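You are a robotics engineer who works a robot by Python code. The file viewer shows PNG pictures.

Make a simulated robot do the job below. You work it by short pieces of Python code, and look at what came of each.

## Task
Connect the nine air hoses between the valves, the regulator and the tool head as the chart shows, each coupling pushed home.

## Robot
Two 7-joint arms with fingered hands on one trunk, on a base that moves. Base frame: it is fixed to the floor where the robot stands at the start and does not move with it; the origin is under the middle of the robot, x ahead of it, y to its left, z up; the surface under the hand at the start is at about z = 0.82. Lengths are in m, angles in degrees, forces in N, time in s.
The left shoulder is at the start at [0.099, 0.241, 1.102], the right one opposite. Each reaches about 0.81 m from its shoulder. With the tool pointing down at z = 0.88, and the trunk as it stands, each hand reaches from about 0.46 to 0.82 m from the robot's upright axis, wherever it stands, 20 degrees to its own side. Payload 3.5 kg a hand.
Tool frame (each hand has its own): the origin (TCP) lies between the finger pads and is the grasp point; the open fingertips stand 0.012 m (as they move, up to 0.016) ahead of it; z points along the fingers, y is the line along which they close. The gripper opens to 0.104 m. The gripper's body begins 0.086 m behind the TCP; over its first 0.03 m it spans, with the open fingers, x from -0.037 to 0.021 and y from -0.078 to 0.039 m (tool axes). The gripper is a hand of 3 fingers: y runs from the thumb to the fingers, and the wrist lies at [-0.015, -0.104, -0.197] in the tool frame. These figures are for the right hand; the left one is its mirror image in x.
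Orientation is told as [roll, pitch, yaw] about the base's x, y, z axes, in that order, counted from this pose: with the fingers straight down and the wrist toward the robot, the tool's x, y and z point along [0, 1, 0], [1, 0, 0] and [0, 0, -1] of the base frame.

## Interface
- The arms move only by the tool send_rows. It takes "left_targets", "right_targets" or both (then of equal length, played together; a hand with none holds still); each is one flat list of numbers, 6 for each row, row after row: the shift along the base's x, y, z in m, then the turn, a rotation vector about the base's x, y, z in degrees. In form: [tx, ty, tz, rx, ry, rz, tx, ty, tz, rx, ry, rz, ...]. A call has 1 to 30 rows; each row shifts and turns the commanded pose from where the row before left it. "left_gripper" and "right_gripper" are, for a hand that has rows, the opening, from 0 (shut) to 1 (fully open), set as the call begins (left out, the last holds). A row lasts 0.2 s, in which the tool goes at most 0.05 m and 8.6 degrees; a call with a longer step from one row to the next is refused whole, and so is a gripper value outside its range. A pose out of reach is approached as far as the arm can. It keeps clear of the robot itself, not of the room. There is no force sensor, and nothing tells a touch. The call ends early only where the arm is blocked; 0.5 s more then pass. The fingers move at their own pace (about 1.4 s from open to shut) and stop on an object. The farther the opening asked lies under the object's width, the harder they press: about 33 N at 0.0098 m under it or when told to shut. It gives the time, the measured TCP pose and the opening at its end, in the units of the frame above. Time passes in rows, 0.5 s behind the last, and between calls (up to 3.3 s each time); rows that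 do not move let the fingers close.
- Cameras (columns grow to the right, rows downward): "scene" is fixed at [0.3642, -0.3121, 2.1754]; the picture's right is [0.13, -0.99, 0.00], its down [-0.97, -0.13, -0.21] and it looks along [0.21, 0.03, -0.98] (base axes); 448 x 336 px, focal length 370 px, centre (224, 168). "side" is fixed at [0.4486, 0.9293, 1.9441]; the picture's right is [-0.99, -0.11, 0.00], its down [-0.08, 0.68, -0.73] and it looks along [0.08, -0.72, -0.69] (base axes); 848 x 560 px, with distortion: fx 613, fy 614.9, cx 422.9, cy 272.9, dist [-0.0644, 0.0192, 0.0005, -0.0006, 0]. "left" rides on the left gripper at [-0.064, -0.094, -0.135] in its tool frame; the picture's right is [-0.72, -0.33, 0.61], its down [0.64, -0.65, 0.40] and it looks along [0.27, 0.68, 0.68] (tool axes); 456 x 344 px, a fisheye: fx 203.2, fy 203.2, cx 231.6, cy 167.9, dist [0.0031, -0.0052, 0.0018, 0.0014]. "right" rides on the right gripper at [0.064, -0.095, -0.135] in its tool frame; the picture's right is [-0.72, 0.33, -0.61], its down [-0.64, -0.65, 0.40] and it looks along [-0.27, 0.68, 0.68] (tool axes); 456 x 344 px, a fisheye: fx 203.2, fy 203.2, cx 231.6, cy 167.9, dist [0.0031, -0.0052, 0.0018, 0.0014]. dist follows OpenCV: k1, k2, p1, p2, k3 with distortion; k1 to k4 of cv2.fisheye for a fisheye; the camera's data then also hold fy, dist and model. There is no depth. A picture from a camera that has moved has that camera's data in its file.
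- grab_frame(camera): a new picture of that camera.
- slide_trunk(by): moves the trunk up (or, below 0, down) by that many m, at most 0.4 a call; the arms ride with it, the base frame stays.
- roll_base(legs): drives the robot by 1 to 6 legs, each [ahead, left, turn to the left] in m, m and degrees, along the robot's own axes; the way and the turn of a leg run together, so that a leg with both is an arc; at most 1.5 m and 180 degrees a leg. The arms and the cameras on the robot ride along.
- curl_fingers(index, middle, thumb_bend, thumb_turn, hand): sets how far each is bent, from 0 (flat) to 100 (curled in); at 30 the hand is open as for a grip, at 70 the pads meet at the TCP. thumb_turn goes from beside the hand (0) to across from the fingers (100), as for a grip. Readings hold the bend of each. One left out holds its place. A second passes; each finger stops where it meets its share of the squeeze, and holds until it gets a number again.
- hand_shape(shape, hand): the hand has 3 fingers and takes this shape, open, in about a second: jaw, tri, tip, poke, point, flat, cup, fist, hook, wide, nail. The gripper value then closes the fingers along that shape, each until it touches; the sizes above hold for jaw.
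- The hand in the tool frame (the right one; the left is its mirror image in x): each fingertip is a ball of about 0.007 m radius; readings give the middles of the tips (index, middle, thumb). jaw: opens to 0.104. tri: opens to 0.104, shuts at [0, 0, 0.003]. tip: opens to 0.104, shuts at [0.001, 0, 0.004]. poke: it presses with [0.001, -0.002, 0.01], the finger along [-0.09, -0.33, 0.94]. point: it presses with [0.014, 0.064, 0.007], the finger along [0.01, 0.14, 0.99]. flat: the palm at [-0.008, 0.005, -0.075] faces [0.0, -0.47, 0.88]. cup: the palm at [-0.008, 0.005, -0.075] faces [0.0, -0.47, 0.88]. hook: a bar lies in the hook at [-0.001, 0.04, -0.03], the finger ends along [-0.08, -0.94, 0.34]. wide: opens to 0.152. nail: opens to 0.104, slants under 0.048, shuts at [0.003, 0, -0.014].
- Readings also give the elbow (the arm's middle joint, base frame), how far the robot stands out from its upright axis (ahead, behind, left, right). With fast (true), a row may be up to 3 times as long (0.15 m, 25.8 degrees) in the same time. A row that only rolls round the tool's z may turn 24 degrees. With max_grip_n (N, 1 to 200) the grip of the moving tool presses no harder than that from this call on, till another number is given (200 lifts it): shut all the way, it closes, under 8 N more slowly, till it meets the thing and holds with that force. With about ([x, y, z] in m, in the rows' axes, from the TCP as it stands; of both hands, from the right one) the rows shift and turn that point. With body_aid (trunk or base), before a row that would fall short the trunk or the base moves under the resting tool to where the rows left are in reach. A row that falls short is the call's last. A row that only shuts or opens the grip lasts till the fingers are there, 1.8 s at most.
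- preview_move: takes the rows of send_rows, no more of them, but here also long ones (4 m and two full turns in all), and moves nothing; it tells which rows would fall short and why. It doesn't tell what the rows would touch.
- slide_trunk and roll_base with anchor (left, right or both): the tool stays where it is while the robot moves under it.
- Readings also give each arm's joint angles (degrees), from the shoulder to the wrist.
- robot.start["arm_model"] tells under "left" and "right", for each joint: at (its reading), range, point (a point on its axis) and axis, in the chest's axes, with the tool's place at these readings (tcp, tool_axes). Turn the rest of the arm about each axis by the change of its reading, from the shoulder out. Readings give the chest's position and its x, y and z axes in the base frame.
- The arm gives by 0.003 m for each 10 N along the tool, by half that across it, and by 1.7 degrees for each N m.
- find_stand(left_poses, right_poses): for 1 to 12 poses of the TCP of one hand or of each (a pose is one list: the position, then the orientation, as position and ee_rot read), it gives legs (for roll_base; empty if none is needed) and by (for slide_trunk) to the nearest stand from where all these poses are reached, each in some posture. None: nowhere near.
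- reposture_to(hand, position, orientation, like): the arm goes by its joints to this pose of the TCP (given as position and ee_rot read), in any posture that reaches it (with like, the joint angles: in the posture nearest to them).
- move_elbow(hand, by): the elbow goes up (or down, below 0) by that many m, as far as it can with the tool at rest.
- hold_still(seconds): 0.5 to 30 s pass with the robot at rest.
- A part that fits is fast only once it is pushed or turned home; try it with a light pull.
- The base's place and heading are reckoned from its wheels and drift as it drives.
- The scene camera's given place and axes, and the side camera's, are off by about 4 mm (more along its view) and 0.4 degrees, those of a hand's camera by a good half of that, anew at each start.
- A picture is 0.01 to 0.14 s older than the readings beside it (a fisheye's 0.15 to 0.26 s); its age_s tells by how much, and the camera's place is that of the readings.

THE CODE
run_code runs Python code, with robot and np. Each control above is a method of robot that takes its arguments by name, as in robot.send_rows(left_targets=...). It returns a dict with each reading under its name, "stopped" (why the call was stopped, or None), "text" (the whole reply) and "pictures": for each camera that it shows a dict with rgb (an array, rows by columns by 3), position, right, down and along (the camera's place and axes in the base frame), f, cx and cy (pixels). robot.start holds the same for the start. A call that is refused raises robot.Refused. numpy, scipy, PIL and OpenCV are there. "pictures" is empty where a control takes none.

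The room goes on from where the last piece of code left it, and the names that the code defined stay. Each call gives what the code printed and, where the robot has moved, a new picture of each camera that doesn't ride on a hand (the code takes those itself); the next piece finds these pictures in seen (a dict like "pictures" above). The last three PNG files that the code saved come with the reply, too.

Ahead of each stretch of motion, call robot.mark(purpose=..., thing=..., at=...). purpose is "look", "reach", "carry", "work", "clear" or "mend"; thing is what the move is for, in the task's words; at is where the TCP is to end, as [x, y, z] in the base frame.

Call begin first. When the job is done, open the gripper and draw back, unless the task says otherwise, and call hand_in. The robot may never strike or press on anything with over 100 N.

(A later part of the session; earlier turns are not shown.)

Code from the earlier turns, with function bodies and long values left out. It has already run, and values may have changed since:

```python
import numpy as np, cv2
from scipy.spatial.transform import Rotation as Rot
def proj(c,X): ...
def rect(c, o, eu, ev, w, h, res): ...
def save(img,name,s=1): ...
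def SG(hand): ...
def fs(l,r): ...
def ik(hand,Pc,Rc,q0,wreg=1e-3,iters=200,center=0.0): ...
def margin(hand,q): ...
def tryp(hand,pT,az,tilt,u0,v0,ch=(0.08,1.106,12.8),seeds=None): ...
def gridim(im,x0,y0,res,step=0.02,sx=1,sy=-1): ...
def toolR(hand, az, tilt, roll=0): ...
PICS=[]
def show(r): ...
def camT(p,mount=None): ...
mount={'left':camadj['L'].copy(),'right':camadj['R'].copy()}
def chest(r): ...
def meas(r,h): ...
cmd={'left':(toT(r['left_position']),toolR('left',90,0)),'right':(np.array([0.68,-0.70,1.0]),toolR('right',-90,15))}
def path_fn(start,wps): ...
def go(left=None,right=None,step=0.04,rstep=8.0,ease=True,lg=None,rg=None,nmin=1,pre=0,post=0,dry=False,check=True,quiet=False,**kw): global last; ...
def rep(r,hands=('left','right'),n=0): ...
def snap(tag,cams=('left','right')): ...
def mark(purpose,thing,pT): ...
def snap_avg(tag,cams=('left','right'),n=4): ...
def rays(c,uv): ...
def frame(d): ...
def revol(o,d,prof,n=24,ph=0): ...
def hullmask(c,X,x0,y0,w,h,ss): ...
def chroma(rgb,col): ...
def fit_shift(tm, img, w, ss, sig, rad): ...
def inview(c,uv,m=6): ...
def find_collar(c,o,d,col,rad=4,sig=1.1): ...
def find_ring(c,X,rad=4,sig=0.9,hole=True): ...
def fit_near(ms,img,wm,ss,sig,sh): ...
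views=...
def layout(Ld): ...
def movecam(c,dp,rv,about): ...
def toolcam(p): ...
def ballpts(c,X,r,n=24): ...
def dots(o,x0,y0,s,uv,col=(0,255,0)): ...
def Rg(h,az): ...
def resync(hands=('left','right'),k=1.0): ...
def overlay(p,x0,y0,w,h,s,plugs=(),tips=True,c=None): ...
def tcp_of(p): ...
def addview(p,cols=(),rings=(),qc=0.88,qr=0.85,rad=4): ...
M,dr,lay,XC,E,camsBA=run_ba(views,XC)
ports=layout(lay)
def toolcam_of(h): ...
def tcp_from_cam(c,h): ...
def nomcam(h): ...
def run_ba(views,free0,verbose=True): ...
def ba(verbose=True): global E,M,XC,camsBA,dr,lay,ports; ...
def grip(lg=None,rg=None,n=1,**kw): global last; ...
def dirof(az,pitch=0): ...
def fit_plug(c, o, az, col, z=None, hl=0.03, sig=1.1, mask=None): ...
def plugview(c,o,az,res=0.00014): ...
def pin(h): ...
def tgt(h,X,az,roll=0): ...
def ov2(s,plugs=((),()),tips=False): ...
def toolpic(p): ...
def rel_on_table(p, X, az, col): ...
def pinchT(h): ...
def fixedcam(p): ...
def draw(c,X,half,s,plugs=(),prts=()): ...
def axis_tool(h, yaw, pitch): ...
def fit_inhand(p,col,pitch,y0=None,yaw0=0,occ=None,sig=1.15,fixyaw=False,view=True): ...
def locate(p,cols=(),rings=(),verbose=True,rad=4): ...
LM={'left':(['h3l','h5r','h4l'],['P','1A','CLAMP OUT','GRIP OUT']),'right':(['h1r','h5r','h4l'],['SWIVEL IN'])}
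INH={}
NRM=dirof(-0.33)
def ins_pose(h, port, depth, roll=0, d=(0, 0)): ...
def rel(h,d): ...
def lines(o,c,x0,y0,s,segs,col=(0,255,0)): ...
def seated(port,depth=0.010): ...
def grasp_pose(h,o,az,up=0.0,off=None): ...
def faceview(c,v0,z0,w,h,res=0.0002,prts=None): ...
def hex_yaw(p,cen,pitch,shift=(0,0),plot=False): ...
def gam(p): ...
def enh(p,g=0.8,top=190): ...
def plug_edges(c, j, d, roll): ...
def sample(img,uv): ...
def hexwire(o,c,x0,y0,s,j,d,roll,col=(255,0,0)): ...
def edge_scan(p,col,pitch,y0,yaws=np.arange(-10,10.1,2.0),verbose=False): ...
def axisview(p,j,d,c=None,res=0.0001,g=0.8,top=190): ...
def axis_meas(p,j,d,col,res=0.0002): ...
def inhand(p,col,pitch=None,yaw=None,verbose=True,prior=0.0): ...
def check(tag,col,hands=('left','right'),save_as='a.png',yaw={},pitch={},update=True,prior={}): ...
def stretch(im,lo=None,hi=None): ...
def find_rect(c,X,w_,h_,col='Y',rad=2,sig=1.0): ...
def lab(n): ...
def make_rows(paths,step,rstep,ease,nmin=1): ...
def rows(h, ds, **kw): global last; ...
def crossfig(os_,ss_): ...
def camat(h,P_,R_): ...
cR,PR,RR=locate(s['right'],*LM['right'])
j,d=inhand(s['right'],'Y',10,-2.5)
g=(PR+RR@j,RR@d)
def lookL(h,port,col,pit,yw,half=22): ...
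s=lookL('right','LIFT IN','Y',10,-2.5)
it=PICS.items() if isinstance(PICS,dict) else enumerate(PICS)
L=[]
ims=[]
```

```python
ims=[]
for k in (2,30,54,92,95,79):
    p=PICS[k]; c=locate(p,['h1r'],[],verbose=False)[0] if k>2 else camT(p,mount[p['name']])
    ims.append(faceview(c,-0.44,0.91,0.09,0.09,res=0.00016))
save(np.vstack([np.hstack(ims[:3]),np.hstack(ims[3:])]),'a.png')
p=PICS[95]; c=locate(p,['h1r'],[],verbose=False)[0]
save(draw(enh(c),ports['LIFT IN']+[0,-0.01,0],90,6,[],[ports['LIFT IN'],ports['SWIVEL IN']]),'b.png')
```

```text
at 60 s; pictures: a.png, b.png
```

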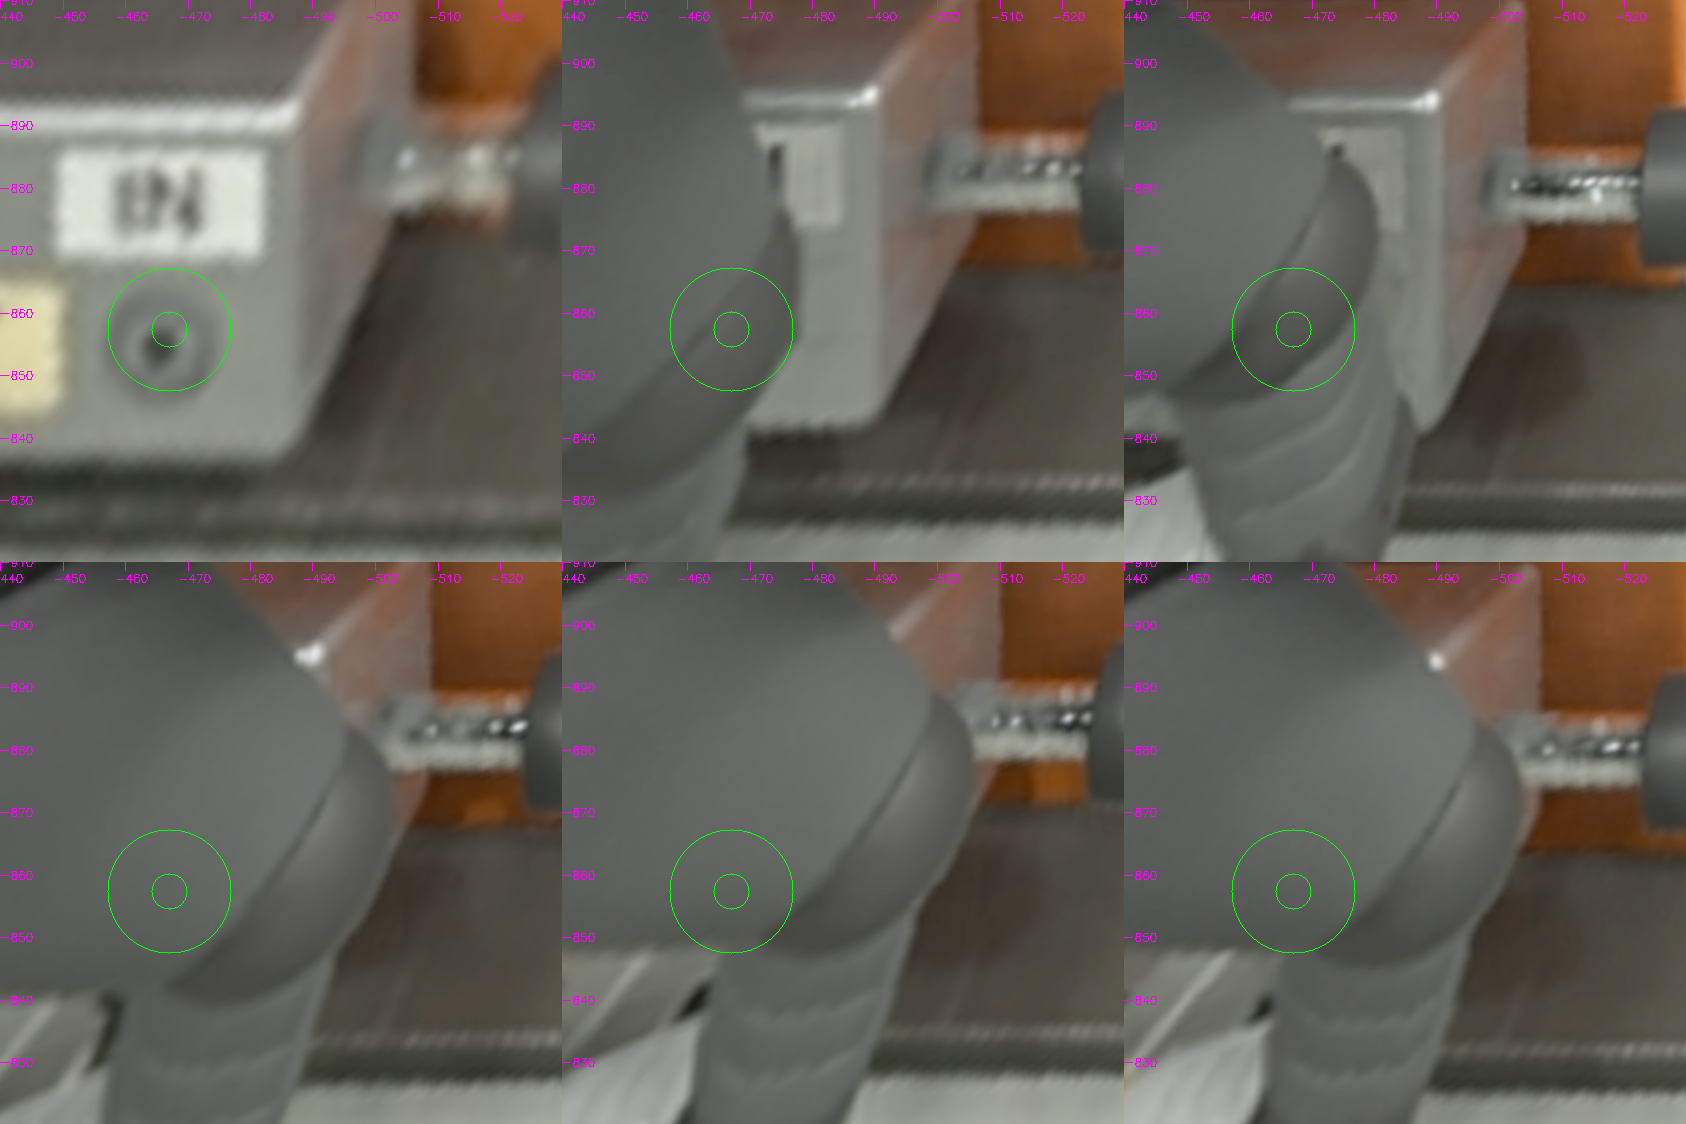

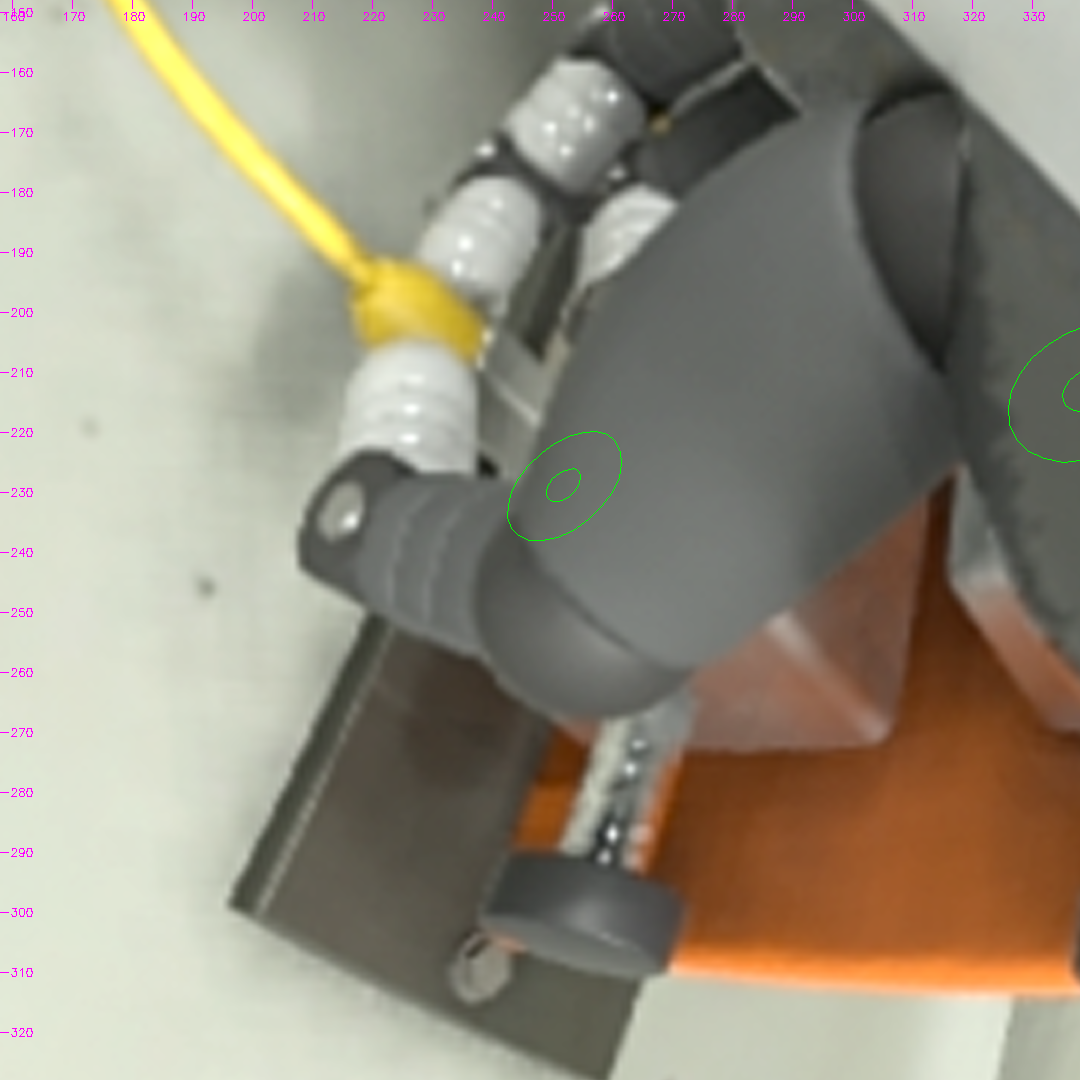

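```python
s=snap_avg('chk',('left',),n=24)
cL,PL,RL=locate(s['left'],*LM['left'])
ims=[]
for n in('CLAMP OUT','GRIP OUT'):
    X=ports[n]; print(n,X-cL['position'])
    im=rect(cL,X+[0,0.016,0.016],[0,-1,0],[0,0,-1],0.032,0.032,0.00006); ims.append(stretch(im,20,170))
p=PICS[29]; c=camT(p,mount['left']); X=ports['P']; print(X-c['position']); ims.append(stretch(rect(c,X+[0,0.016,0.016],[0,-1,0],[0,0,-1],0.032,0.032,0.00006),20,170))
ims2=[]
for k in(33,36,51):
    p=PICS[k]; c=camT(p,mount['left']); X=ports['P']; print(X-c['position']); ims2.append(stretch(rect(c,X+[0,0.016,0.016],[0,-1,0],[0,0,-1],0.032,0.032,0.00006),20,170))
save(np.vstack([np.hstack(ims),np.hstack(ims2)]),'a.png')
X=ports['LIFT IN']-0.008*NRM
save(np.hstack([draw(enh(cL,0.8,150),X,14,28),draw(enh(locate(PICS[91],*LM['left'])[0],0.8,150),X,14,28)]),'b.png')
```

```text
left tcp [ 0.7767 -0.2988  0.8602] -cmd [-3.3  1.2  0.2] rot [ 0.1 -0.   0.3] {'h1r': [0.1, -0.0], 'CLAMP OUT': [0.1, 0.4]}
CLAMP OUT [ 0.1445 -0.0311 -0.0774]
GRIP OUT [ 0.1445 -0.0311  0.0002]
[ 0.1513 -0.0447 -0.0518]
[ 0.1262 -0.055  -0.0487]
[ 0.118  -0.0537 -0.0483]
[ 0.154  -0.0598 -0.093 ]
left tcp [ 0.7779 -0.2986  0.8597] -cmd [-2.1  1.4 -0.3] rot [0.1 0.  0.4] {'h1r': [0.3, -0.1], 'CLAMP OUT': [0.6, 0.1]}
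at 60 s; pictures: a.png, b.png
```

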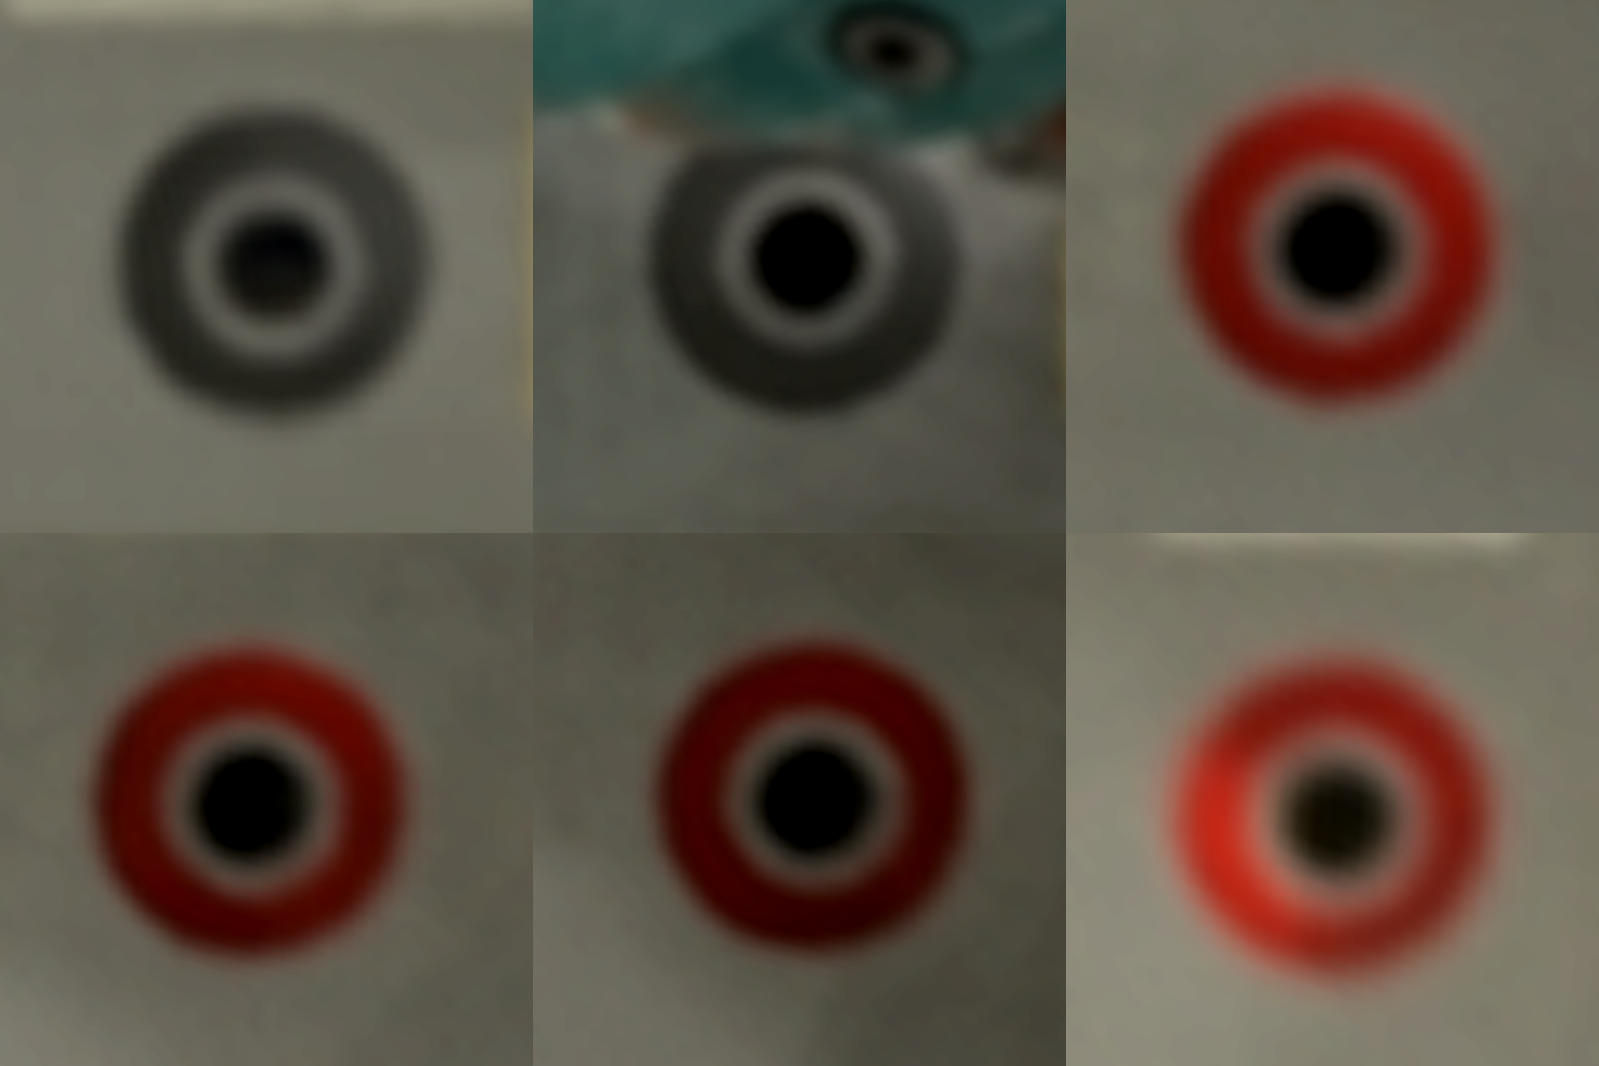

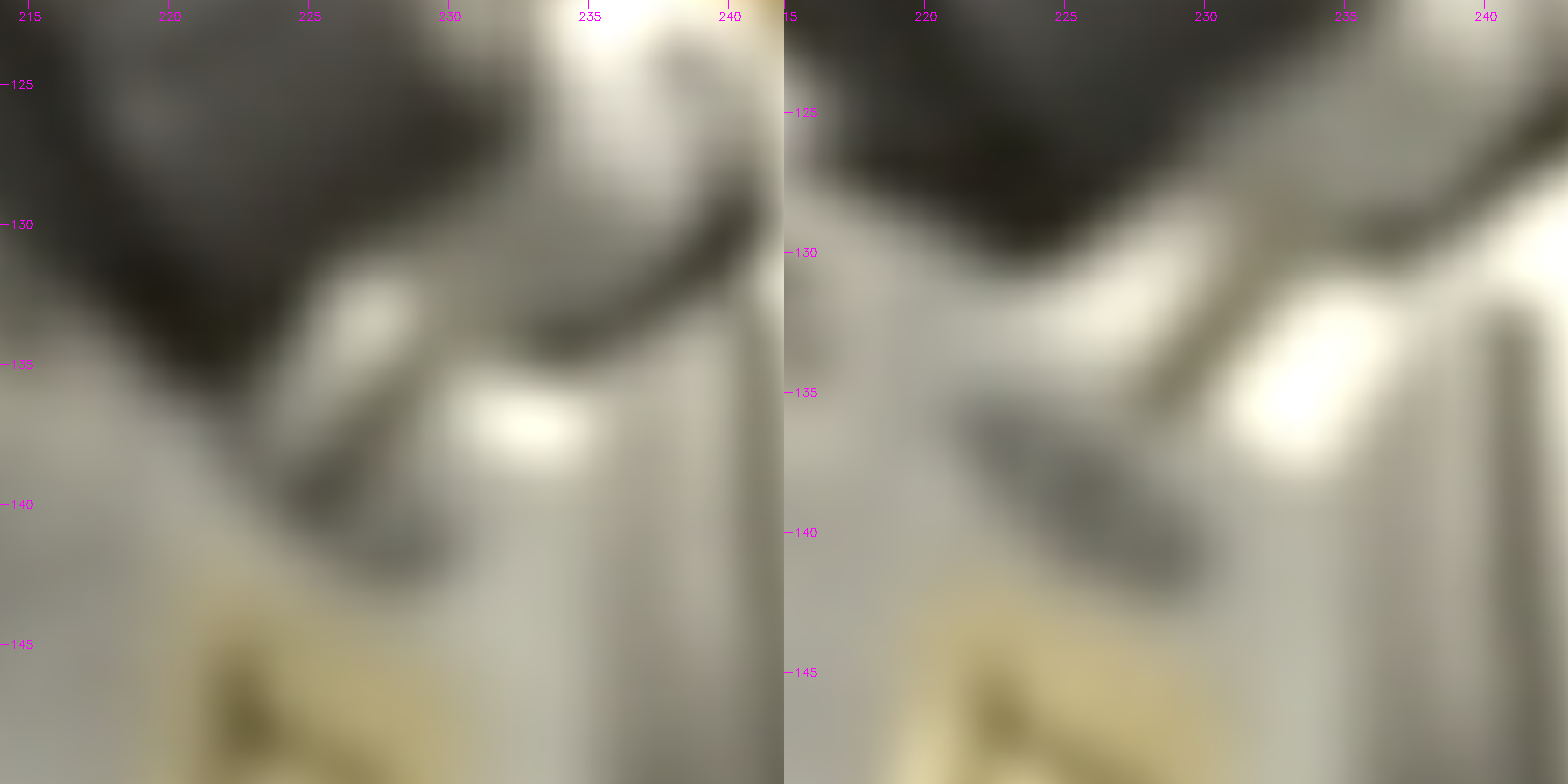

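```python
rows('right',[[-3,0,0],[-2,0.3,-0.5],[0,0.5,-0.8],[2,0,0],[2,0,0]])
s=lookL('right','LIFT IN','Y',10,-2.5)
cL,PL,RL=locate(s['left'],*LM['left'],verbose=False)
X=ports['LIFT IN']-0.008*NRM
save(draw(enh(cL,0.8,150),X,14,28),'b.png')
```

```text
t=61.4 n=5 right pos [ 0.7794 -0.4626  0.8453] err_mm [-3.9  0.4 -1.3] rot_err [-0.2  0.2  0.2] gap 0.0072 bend [75.0, 100.0, 50.0, 100.0] q [83, 35, -55, 47, 99, -85, -90]
left tcp [ 0.7769 -0.2988  0.86  ] -cmd [-3.1  1.2 -0. ] rot [ 0.1 -0.   0.3] {'h1r': [0.1, -0.0], 'CLAMP OUT': [0.1, 0.4]}
right tcp [ 0.7798 -0.4629  0.845 ] -cmd [-3.4  0.1 -1.6] rot [-0.3  0.3  0.2] {'h1r': [0.1, -0.2]}
   right off [1.7 0.  3.5] y0 -1.7 | hose t 0.5 0.9 sil -9.0 (0.48) | yaw hose 0.6 long 1.6 -> -2.5 q 0.98
nose-port [ 1.3  2.2 -2.7]
at 61 s; pictures: scene, side, a.png, b.png
```

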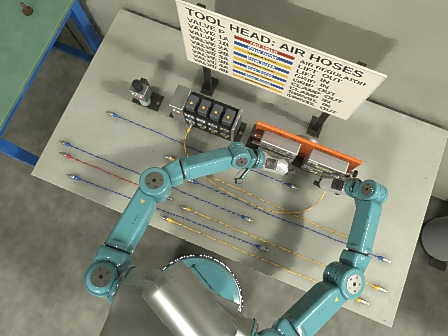

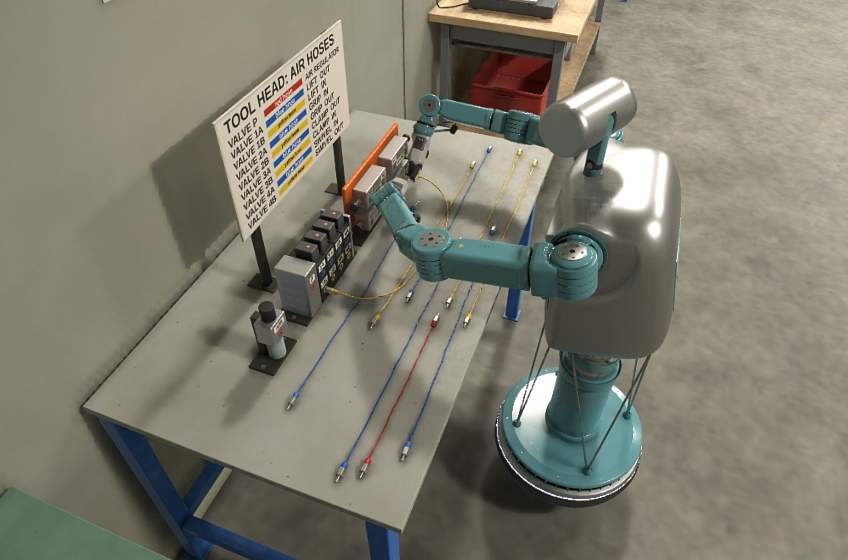

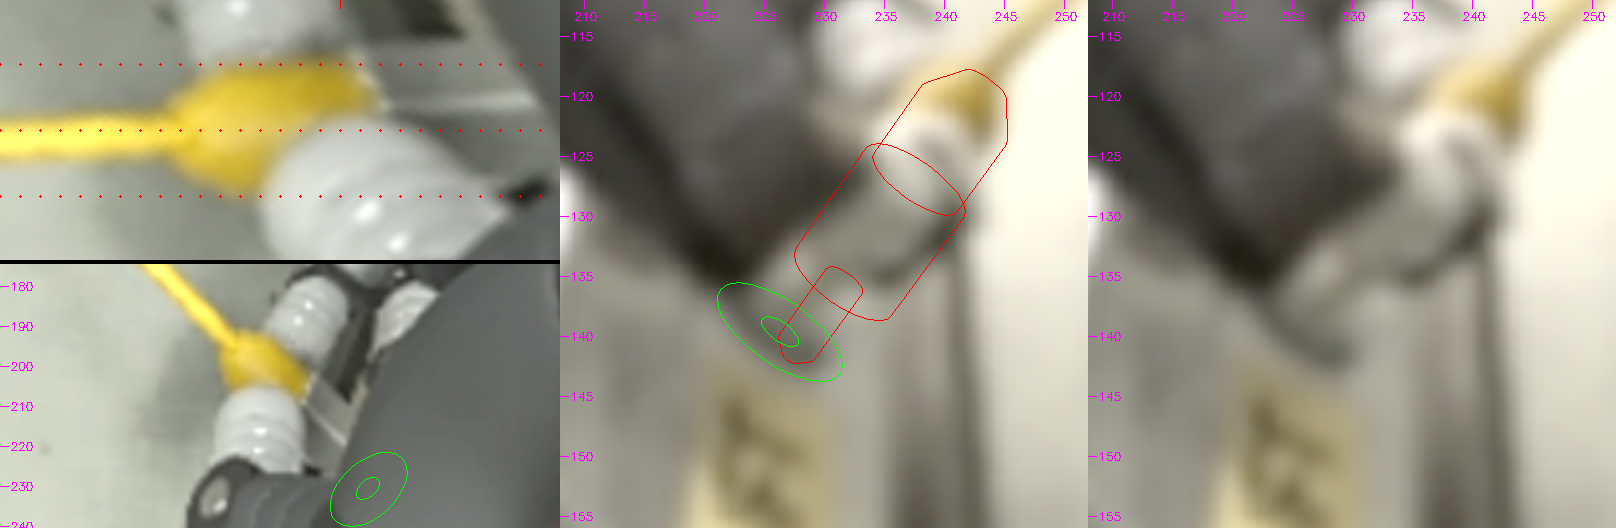

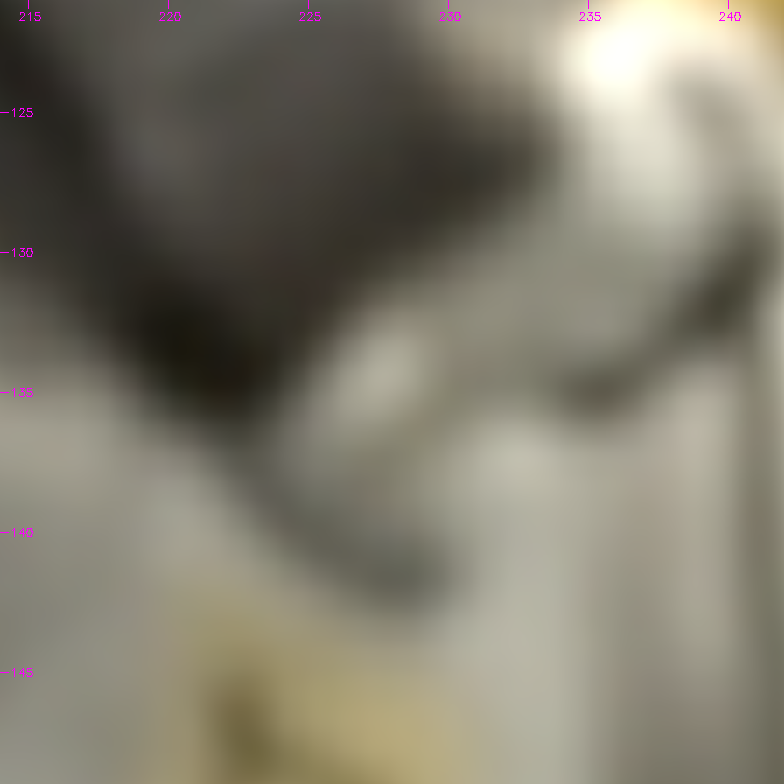

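```python
rows('right',[[-3,0,0],[-3,-0.8,0],[0,-1.2,-0.2]])
s=lookL('right','LIFT IN','Y',10,-2.5)
cL,PL,RL=locate(s['left'],*LM['left'],verbose=False)
X=ports['LIFT IN']-0.008*NRM
cR,PR,RR=locate(s['right'],*LM['right'],verbose=False)
save(np.hstack([draw(enh(cL,0.8,150),X,14,28),draw(enh(cR,0.8,170),ports['LIFT IN']-0.025*NRM,28,14,[],[ports['LIFT IN']])]),'b.png')
```

```text
t=62.2 n=3 right pos [ 0.7763 -0.4647  0.8459] err_mm [-0.9  0.4 -0.5] rot_err [-0.2 -0.1 -0.1] gap 0.0067 bend [75.0, 100.0, 50.0, 100.0] q [82, 37, -54, 49, 99, -84, -89]
left tcp [ 0.7778 -0.2986  0.8598] -cmd [-2.2  1.4 -0.2] rot [0.1 0.  0.4] {'h1r': [0.1, 0.2], 'CLAMP OUT': [0.6, 0.3]}
right tcp [ 0.7773 -0.4658  0.8458] -cmd [ 0.1 -0.8 -0.6] rot [-0.2 -0.  -0.1] {'h1r': [0.2, 0.2]}
   right off [1.1 0.  3.2] y0 -1.7 | hose t 1.4 2.0 sil -9.2 (0.41) | yaw hose 1.9 long 4.6 -> -2.5 q 0.97
nose-port [-0.7 -0.9 -1.3]
at 62 s; pictures: scene, side, a.png, b.png
```

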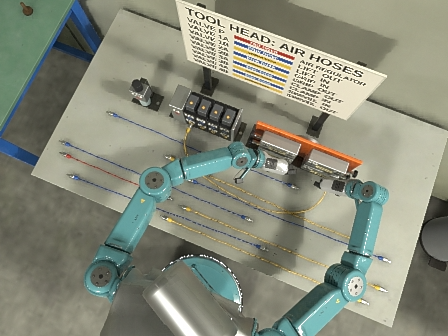

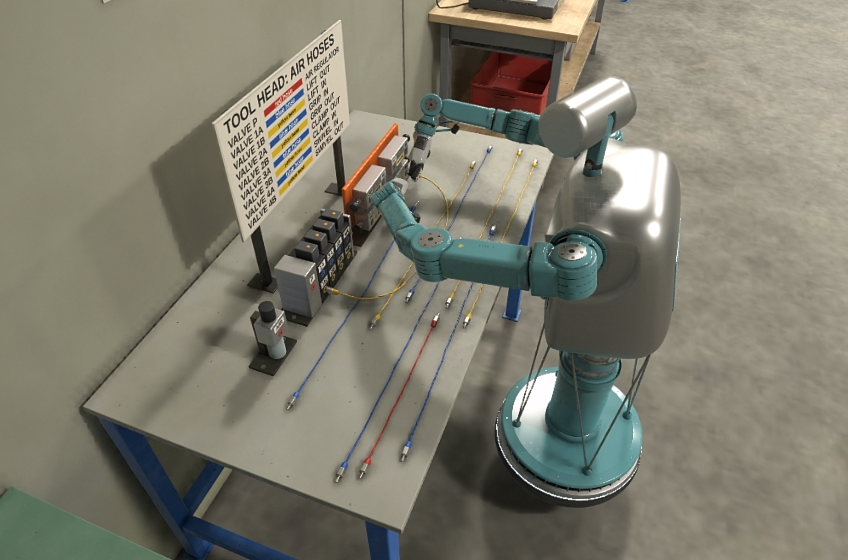

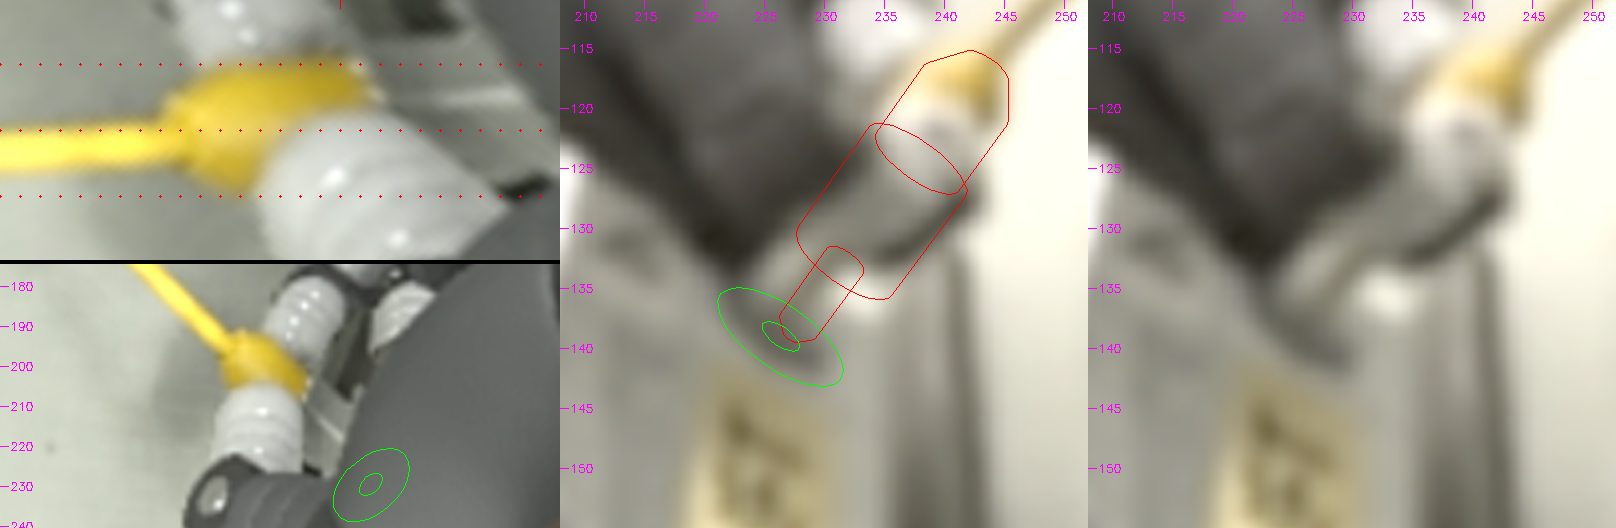

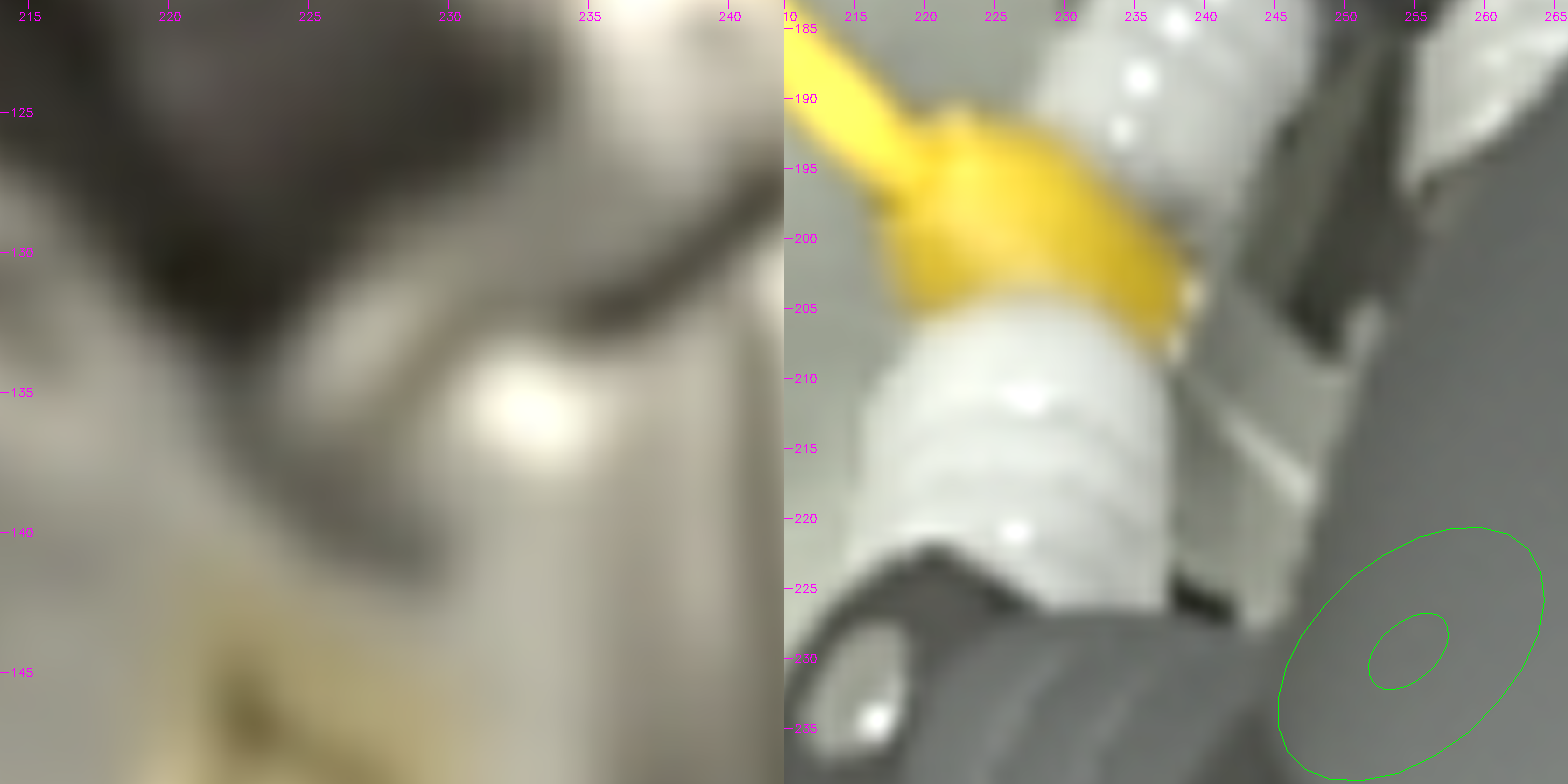

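```python
def portview(c,port,res=0.00008,s0=-0.066,s1=0.004,g=0.8,top=170,dX=(0,0,0)):
    X=ports[port]+np.array(dX); d=NRM; w=c['position']-(X-0.03*d); w-=d*(w@d); w/=np.linalg.norm(w); e=np.cross(d,w); e*=-np.sign(e[2])
    im=rect(enh(c,g,top),X+s0*d-0.013*e,d,e,s1-s0,0.026,res)
    for t in range(-12,13,2):
        for s_ in np.arange(s0,s1,0.002): cv2.circle(im,(int((s_-s0)/res),int(round((t*0.001+0.013)/res))),2 if t==0 else 1,(255,0,0) if t%4==0 else (0,120,255),-1)
        cv2.putText(im,str(-t),(2,int((t*0.001+0.013)/res)+4),0,0.4,(255,0,255),1)
    for s_ in np.arange(-0.06,0.001,0.01): cv2.putText(im,'%d'%round(s_*1000),(int((s_-s0)/res)-10,12),0,0.4,(255,0,255),1)
    return im,-e
ims=[]
for k in (79,89,92,95,len(PICS)-3,len(PICS)-1):
    p=PICS[k]; assert p['name']=='right'
    c=locate(p,['h1r'],[],verbose=False)[0]; im,e=portview(c,'LIFT IN',dX=(0.0019,0,0)); ims.append(im); print(k,e)
save(np.vstack([np.hstack(ims[0:2]),np.hstack(ims[2:4]),np.hstack(ims[4:6])]),'a.png')
```

```text
79 [0.0043 0.7452 0.6668]
89 [0.0043 0.7476 0.6642]
92 [0.0044 0.7569 0.6535]
95 [0.0044 0.7594 0.6506]
98 [0.0044 0.7614 0.6482]
100 [0.0043 0.7531 0.6578]
at 62 s; pictures: a.png
```

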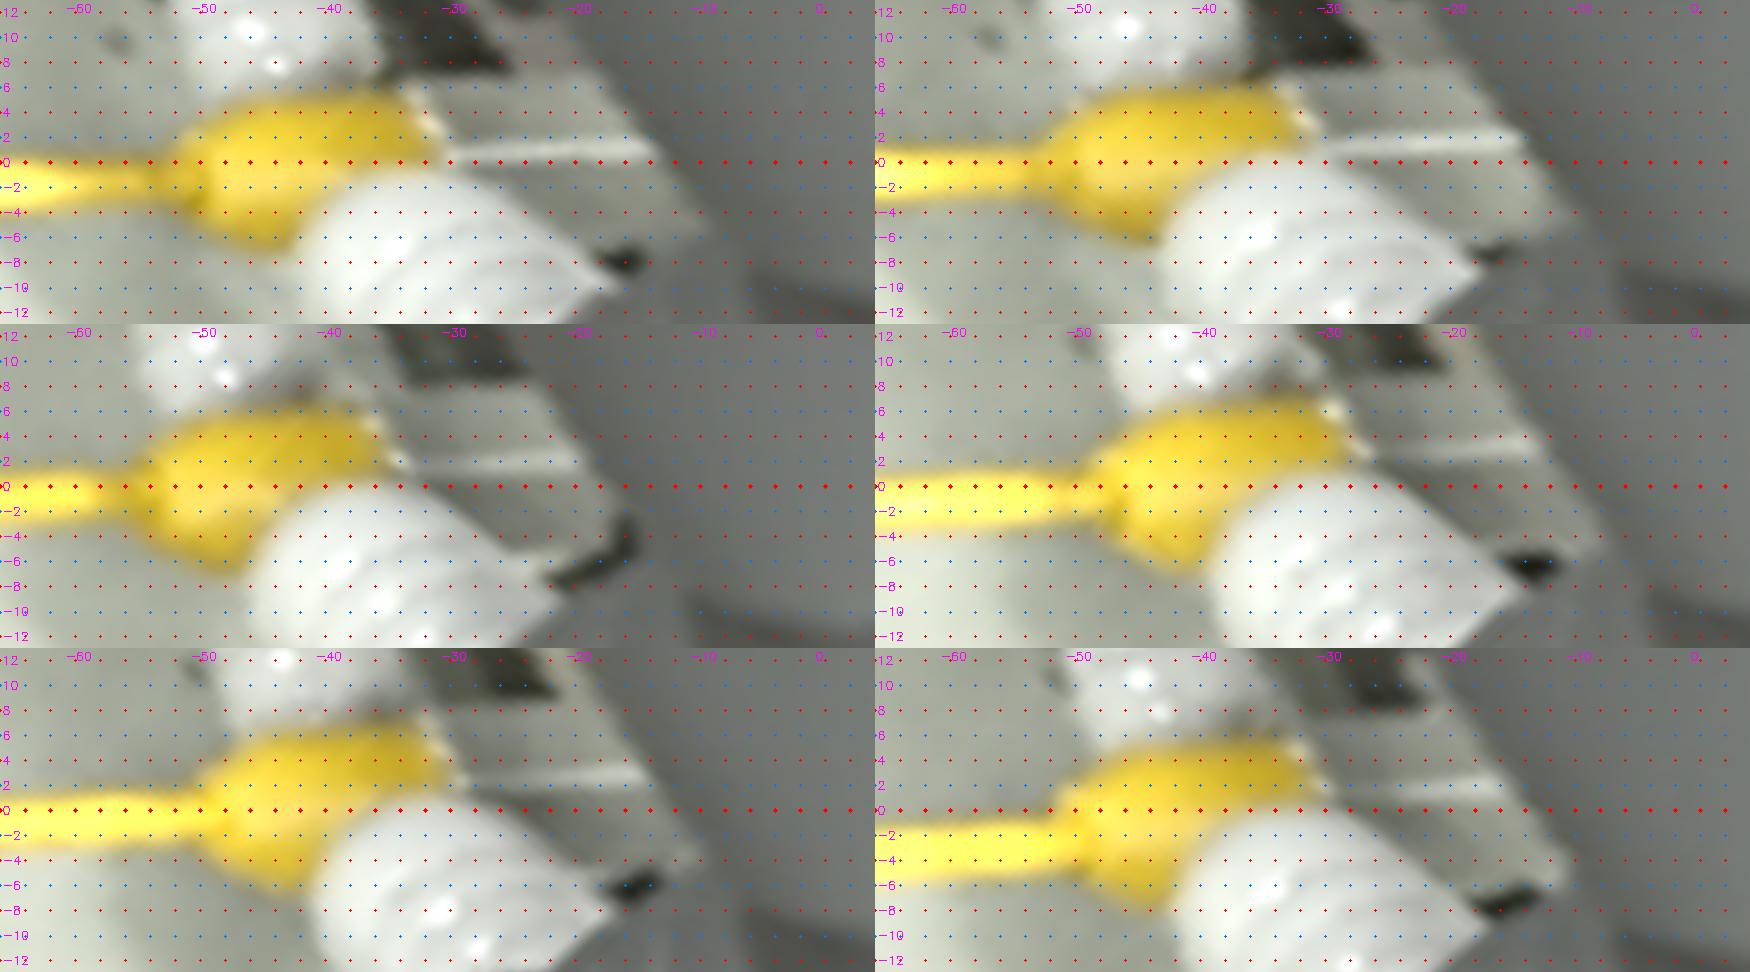

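```python
def nudge(h,dnose,yaw=0.0,pitch=0.0,L=0.031,**kw):
    # shift the nose tip by dnose (mm) and turn about it (deg; pitch>0: nose up)
    p,R_=cmd[h]; j,d=INH[h]; n=R_@(j+L*d); Q=Rot.from_euler('zy',[yaw,-pitch],degrees=True).as_matrix()
    return (p+n+np.array(dnose)*0.001-Q@n,Q@R_)
w=nudge('right',[-0.5,-2.3,-0.6],yaw=-4.5); print(w[0]-cmd['right'][0])
go(right=[w],nmin=2)
def look2(h,port,dX=(0,0,0),other=True):
    oh='left' if h=='right' else 'right'
    s=snap_avg('chk',('left','right'),n=8)
    c,P_,R_=locate(s[h],*LM[h]); im,e=portview(c,port,dX=dX)
    if other:
        cO,_,_=locate(s[oh],*LM[oh],verbose=False); o=draw(enh(cO,0.8,150),ports[port]-0.008*NRM,14,12,[],[ports[port]]); o2=draw(enh(cO,0.8,150),ports[port]-0.008*NRM,14,12)
        im=np.hstack([im,o[:im.shape[0]],o2[:im.shape[0]]])
    save(im,'a.png'); return s
s=look2('right','LIFT IN',(0.0019,0,0))
```

```text
[-0.0003  0.     -0.0006]
t=62.9 n=2 right pos [ 0.776  -0.4647  0.8458] err_mm [-1.   0.2 -0. ] rot_err [-0.2  0.1  0.3] gap 0.0067 bend [75.0, 100.0, 50.0, 100.0] q [81, 38, -54, 54, 98, -82, -84]
right tcp [ 0.7751 -0.4655  0.8454] -cmd [-1.9 -0.5 -0.5] rot [-0.2  0.1  0.4] {'h1r': [-1.5, -0.7]}
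at 63 s; pictures: scene, side, a.png
```

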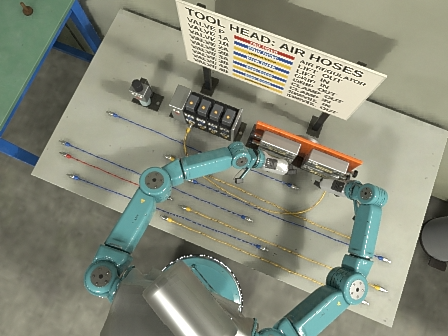

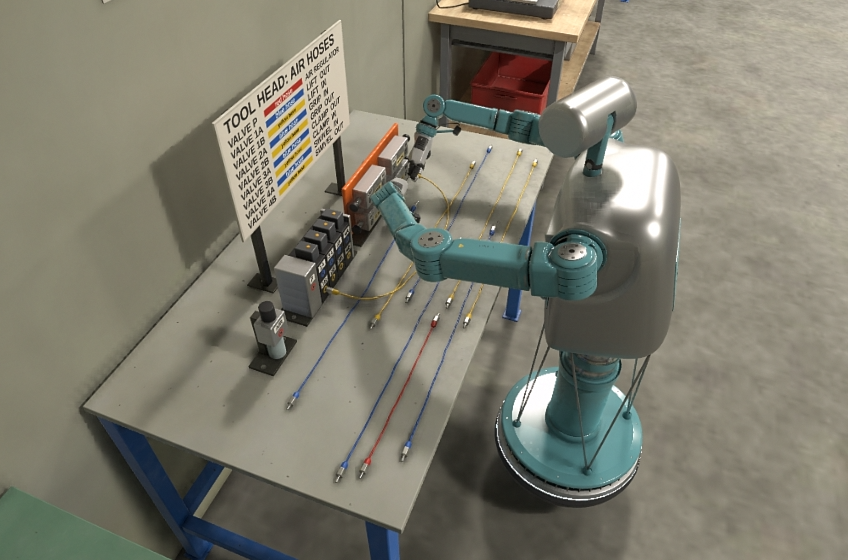

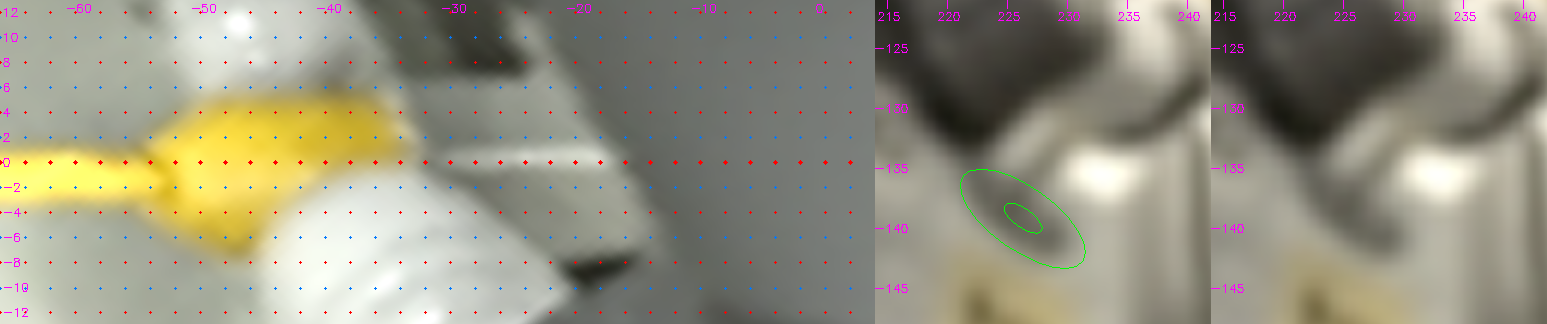

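```python
mark('work','push yellow hose plug into LIFT IN',cmd['right'][0]+[0.018,0,0])
rows('right',[[1,0.2,-0.8],[2,0,0],[2,0,0],[2,0,0]])
s=look2('right','LIFT IN',(0.0019,0,0))
```

```text
t=64.2 n=4 right pos [ 0.7829 -0.4661  0.8463] err_mm [-1.1 -1.3  1.3] rot_err [-0.3  0.1  0. ] gap 0.007 bend [75.0, 100.0, 50.0, 100.0] q [82, 37, -54, 50, 98, -82, -85]
right tcp [ 0.7827 -0.4663  0.8452] -cmd [-1.3 -1.5  0.2] rot [-0.3  0.2  0. ] {'h1r': [-0.2, 0.1]}
at 64 s; pictures: scene, side, a.png
```

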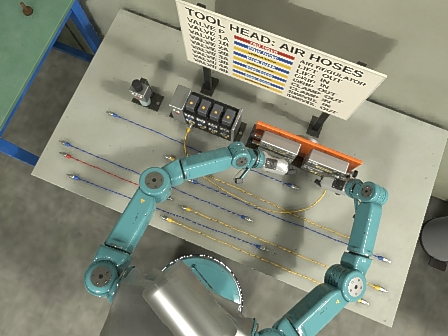

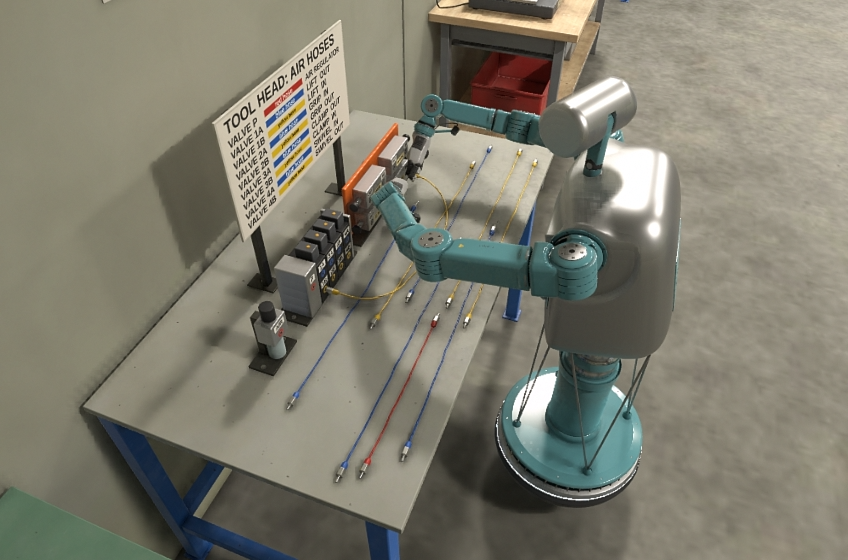

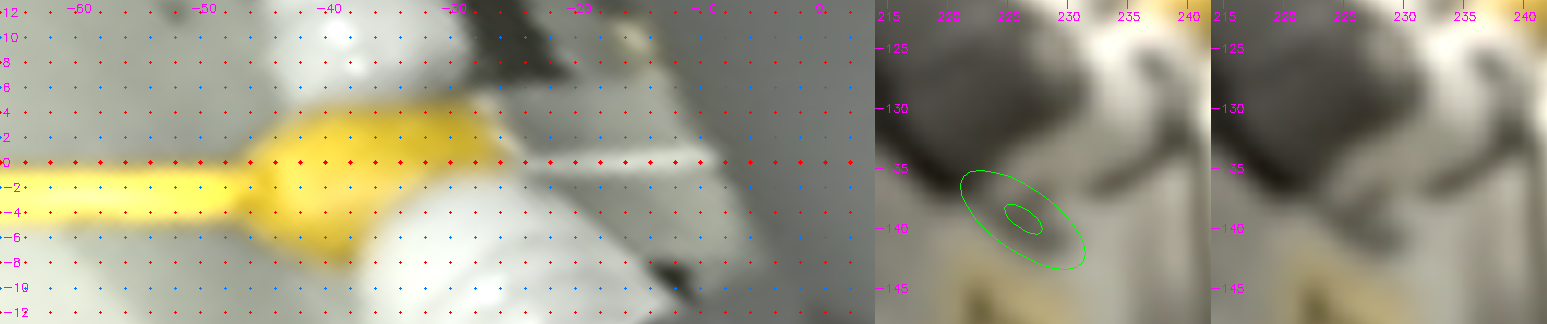

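```python
rows('right',[[3,0.6,0.2],[3,0.2,0],[3,0,0],[2.5,0,0]],max_grip_n=22)
s=look2('right','LIFT IN',(0.0019,0,0))
```

```text
t=65.6 n=4 right pos [ 0.7858 -0.4643  0.8445] err_mm [-9.7 -0.3 -0.7] rot_err [-0.1  0.4  0.4] gap 0.0062 bend [75.0, 100.0, 50.0, 100.0] q [83, 34, -54, 45, 97, -83, -88]
right tcp [ 0.7872 -0.4653  0.8443] -cmd [-8.3 -1.3 -0.9] rot [-0.1  0.4  0.4] {'h1r': [0.3, 0.4]}
at 66 s; pictures: scene, side, a.png
```

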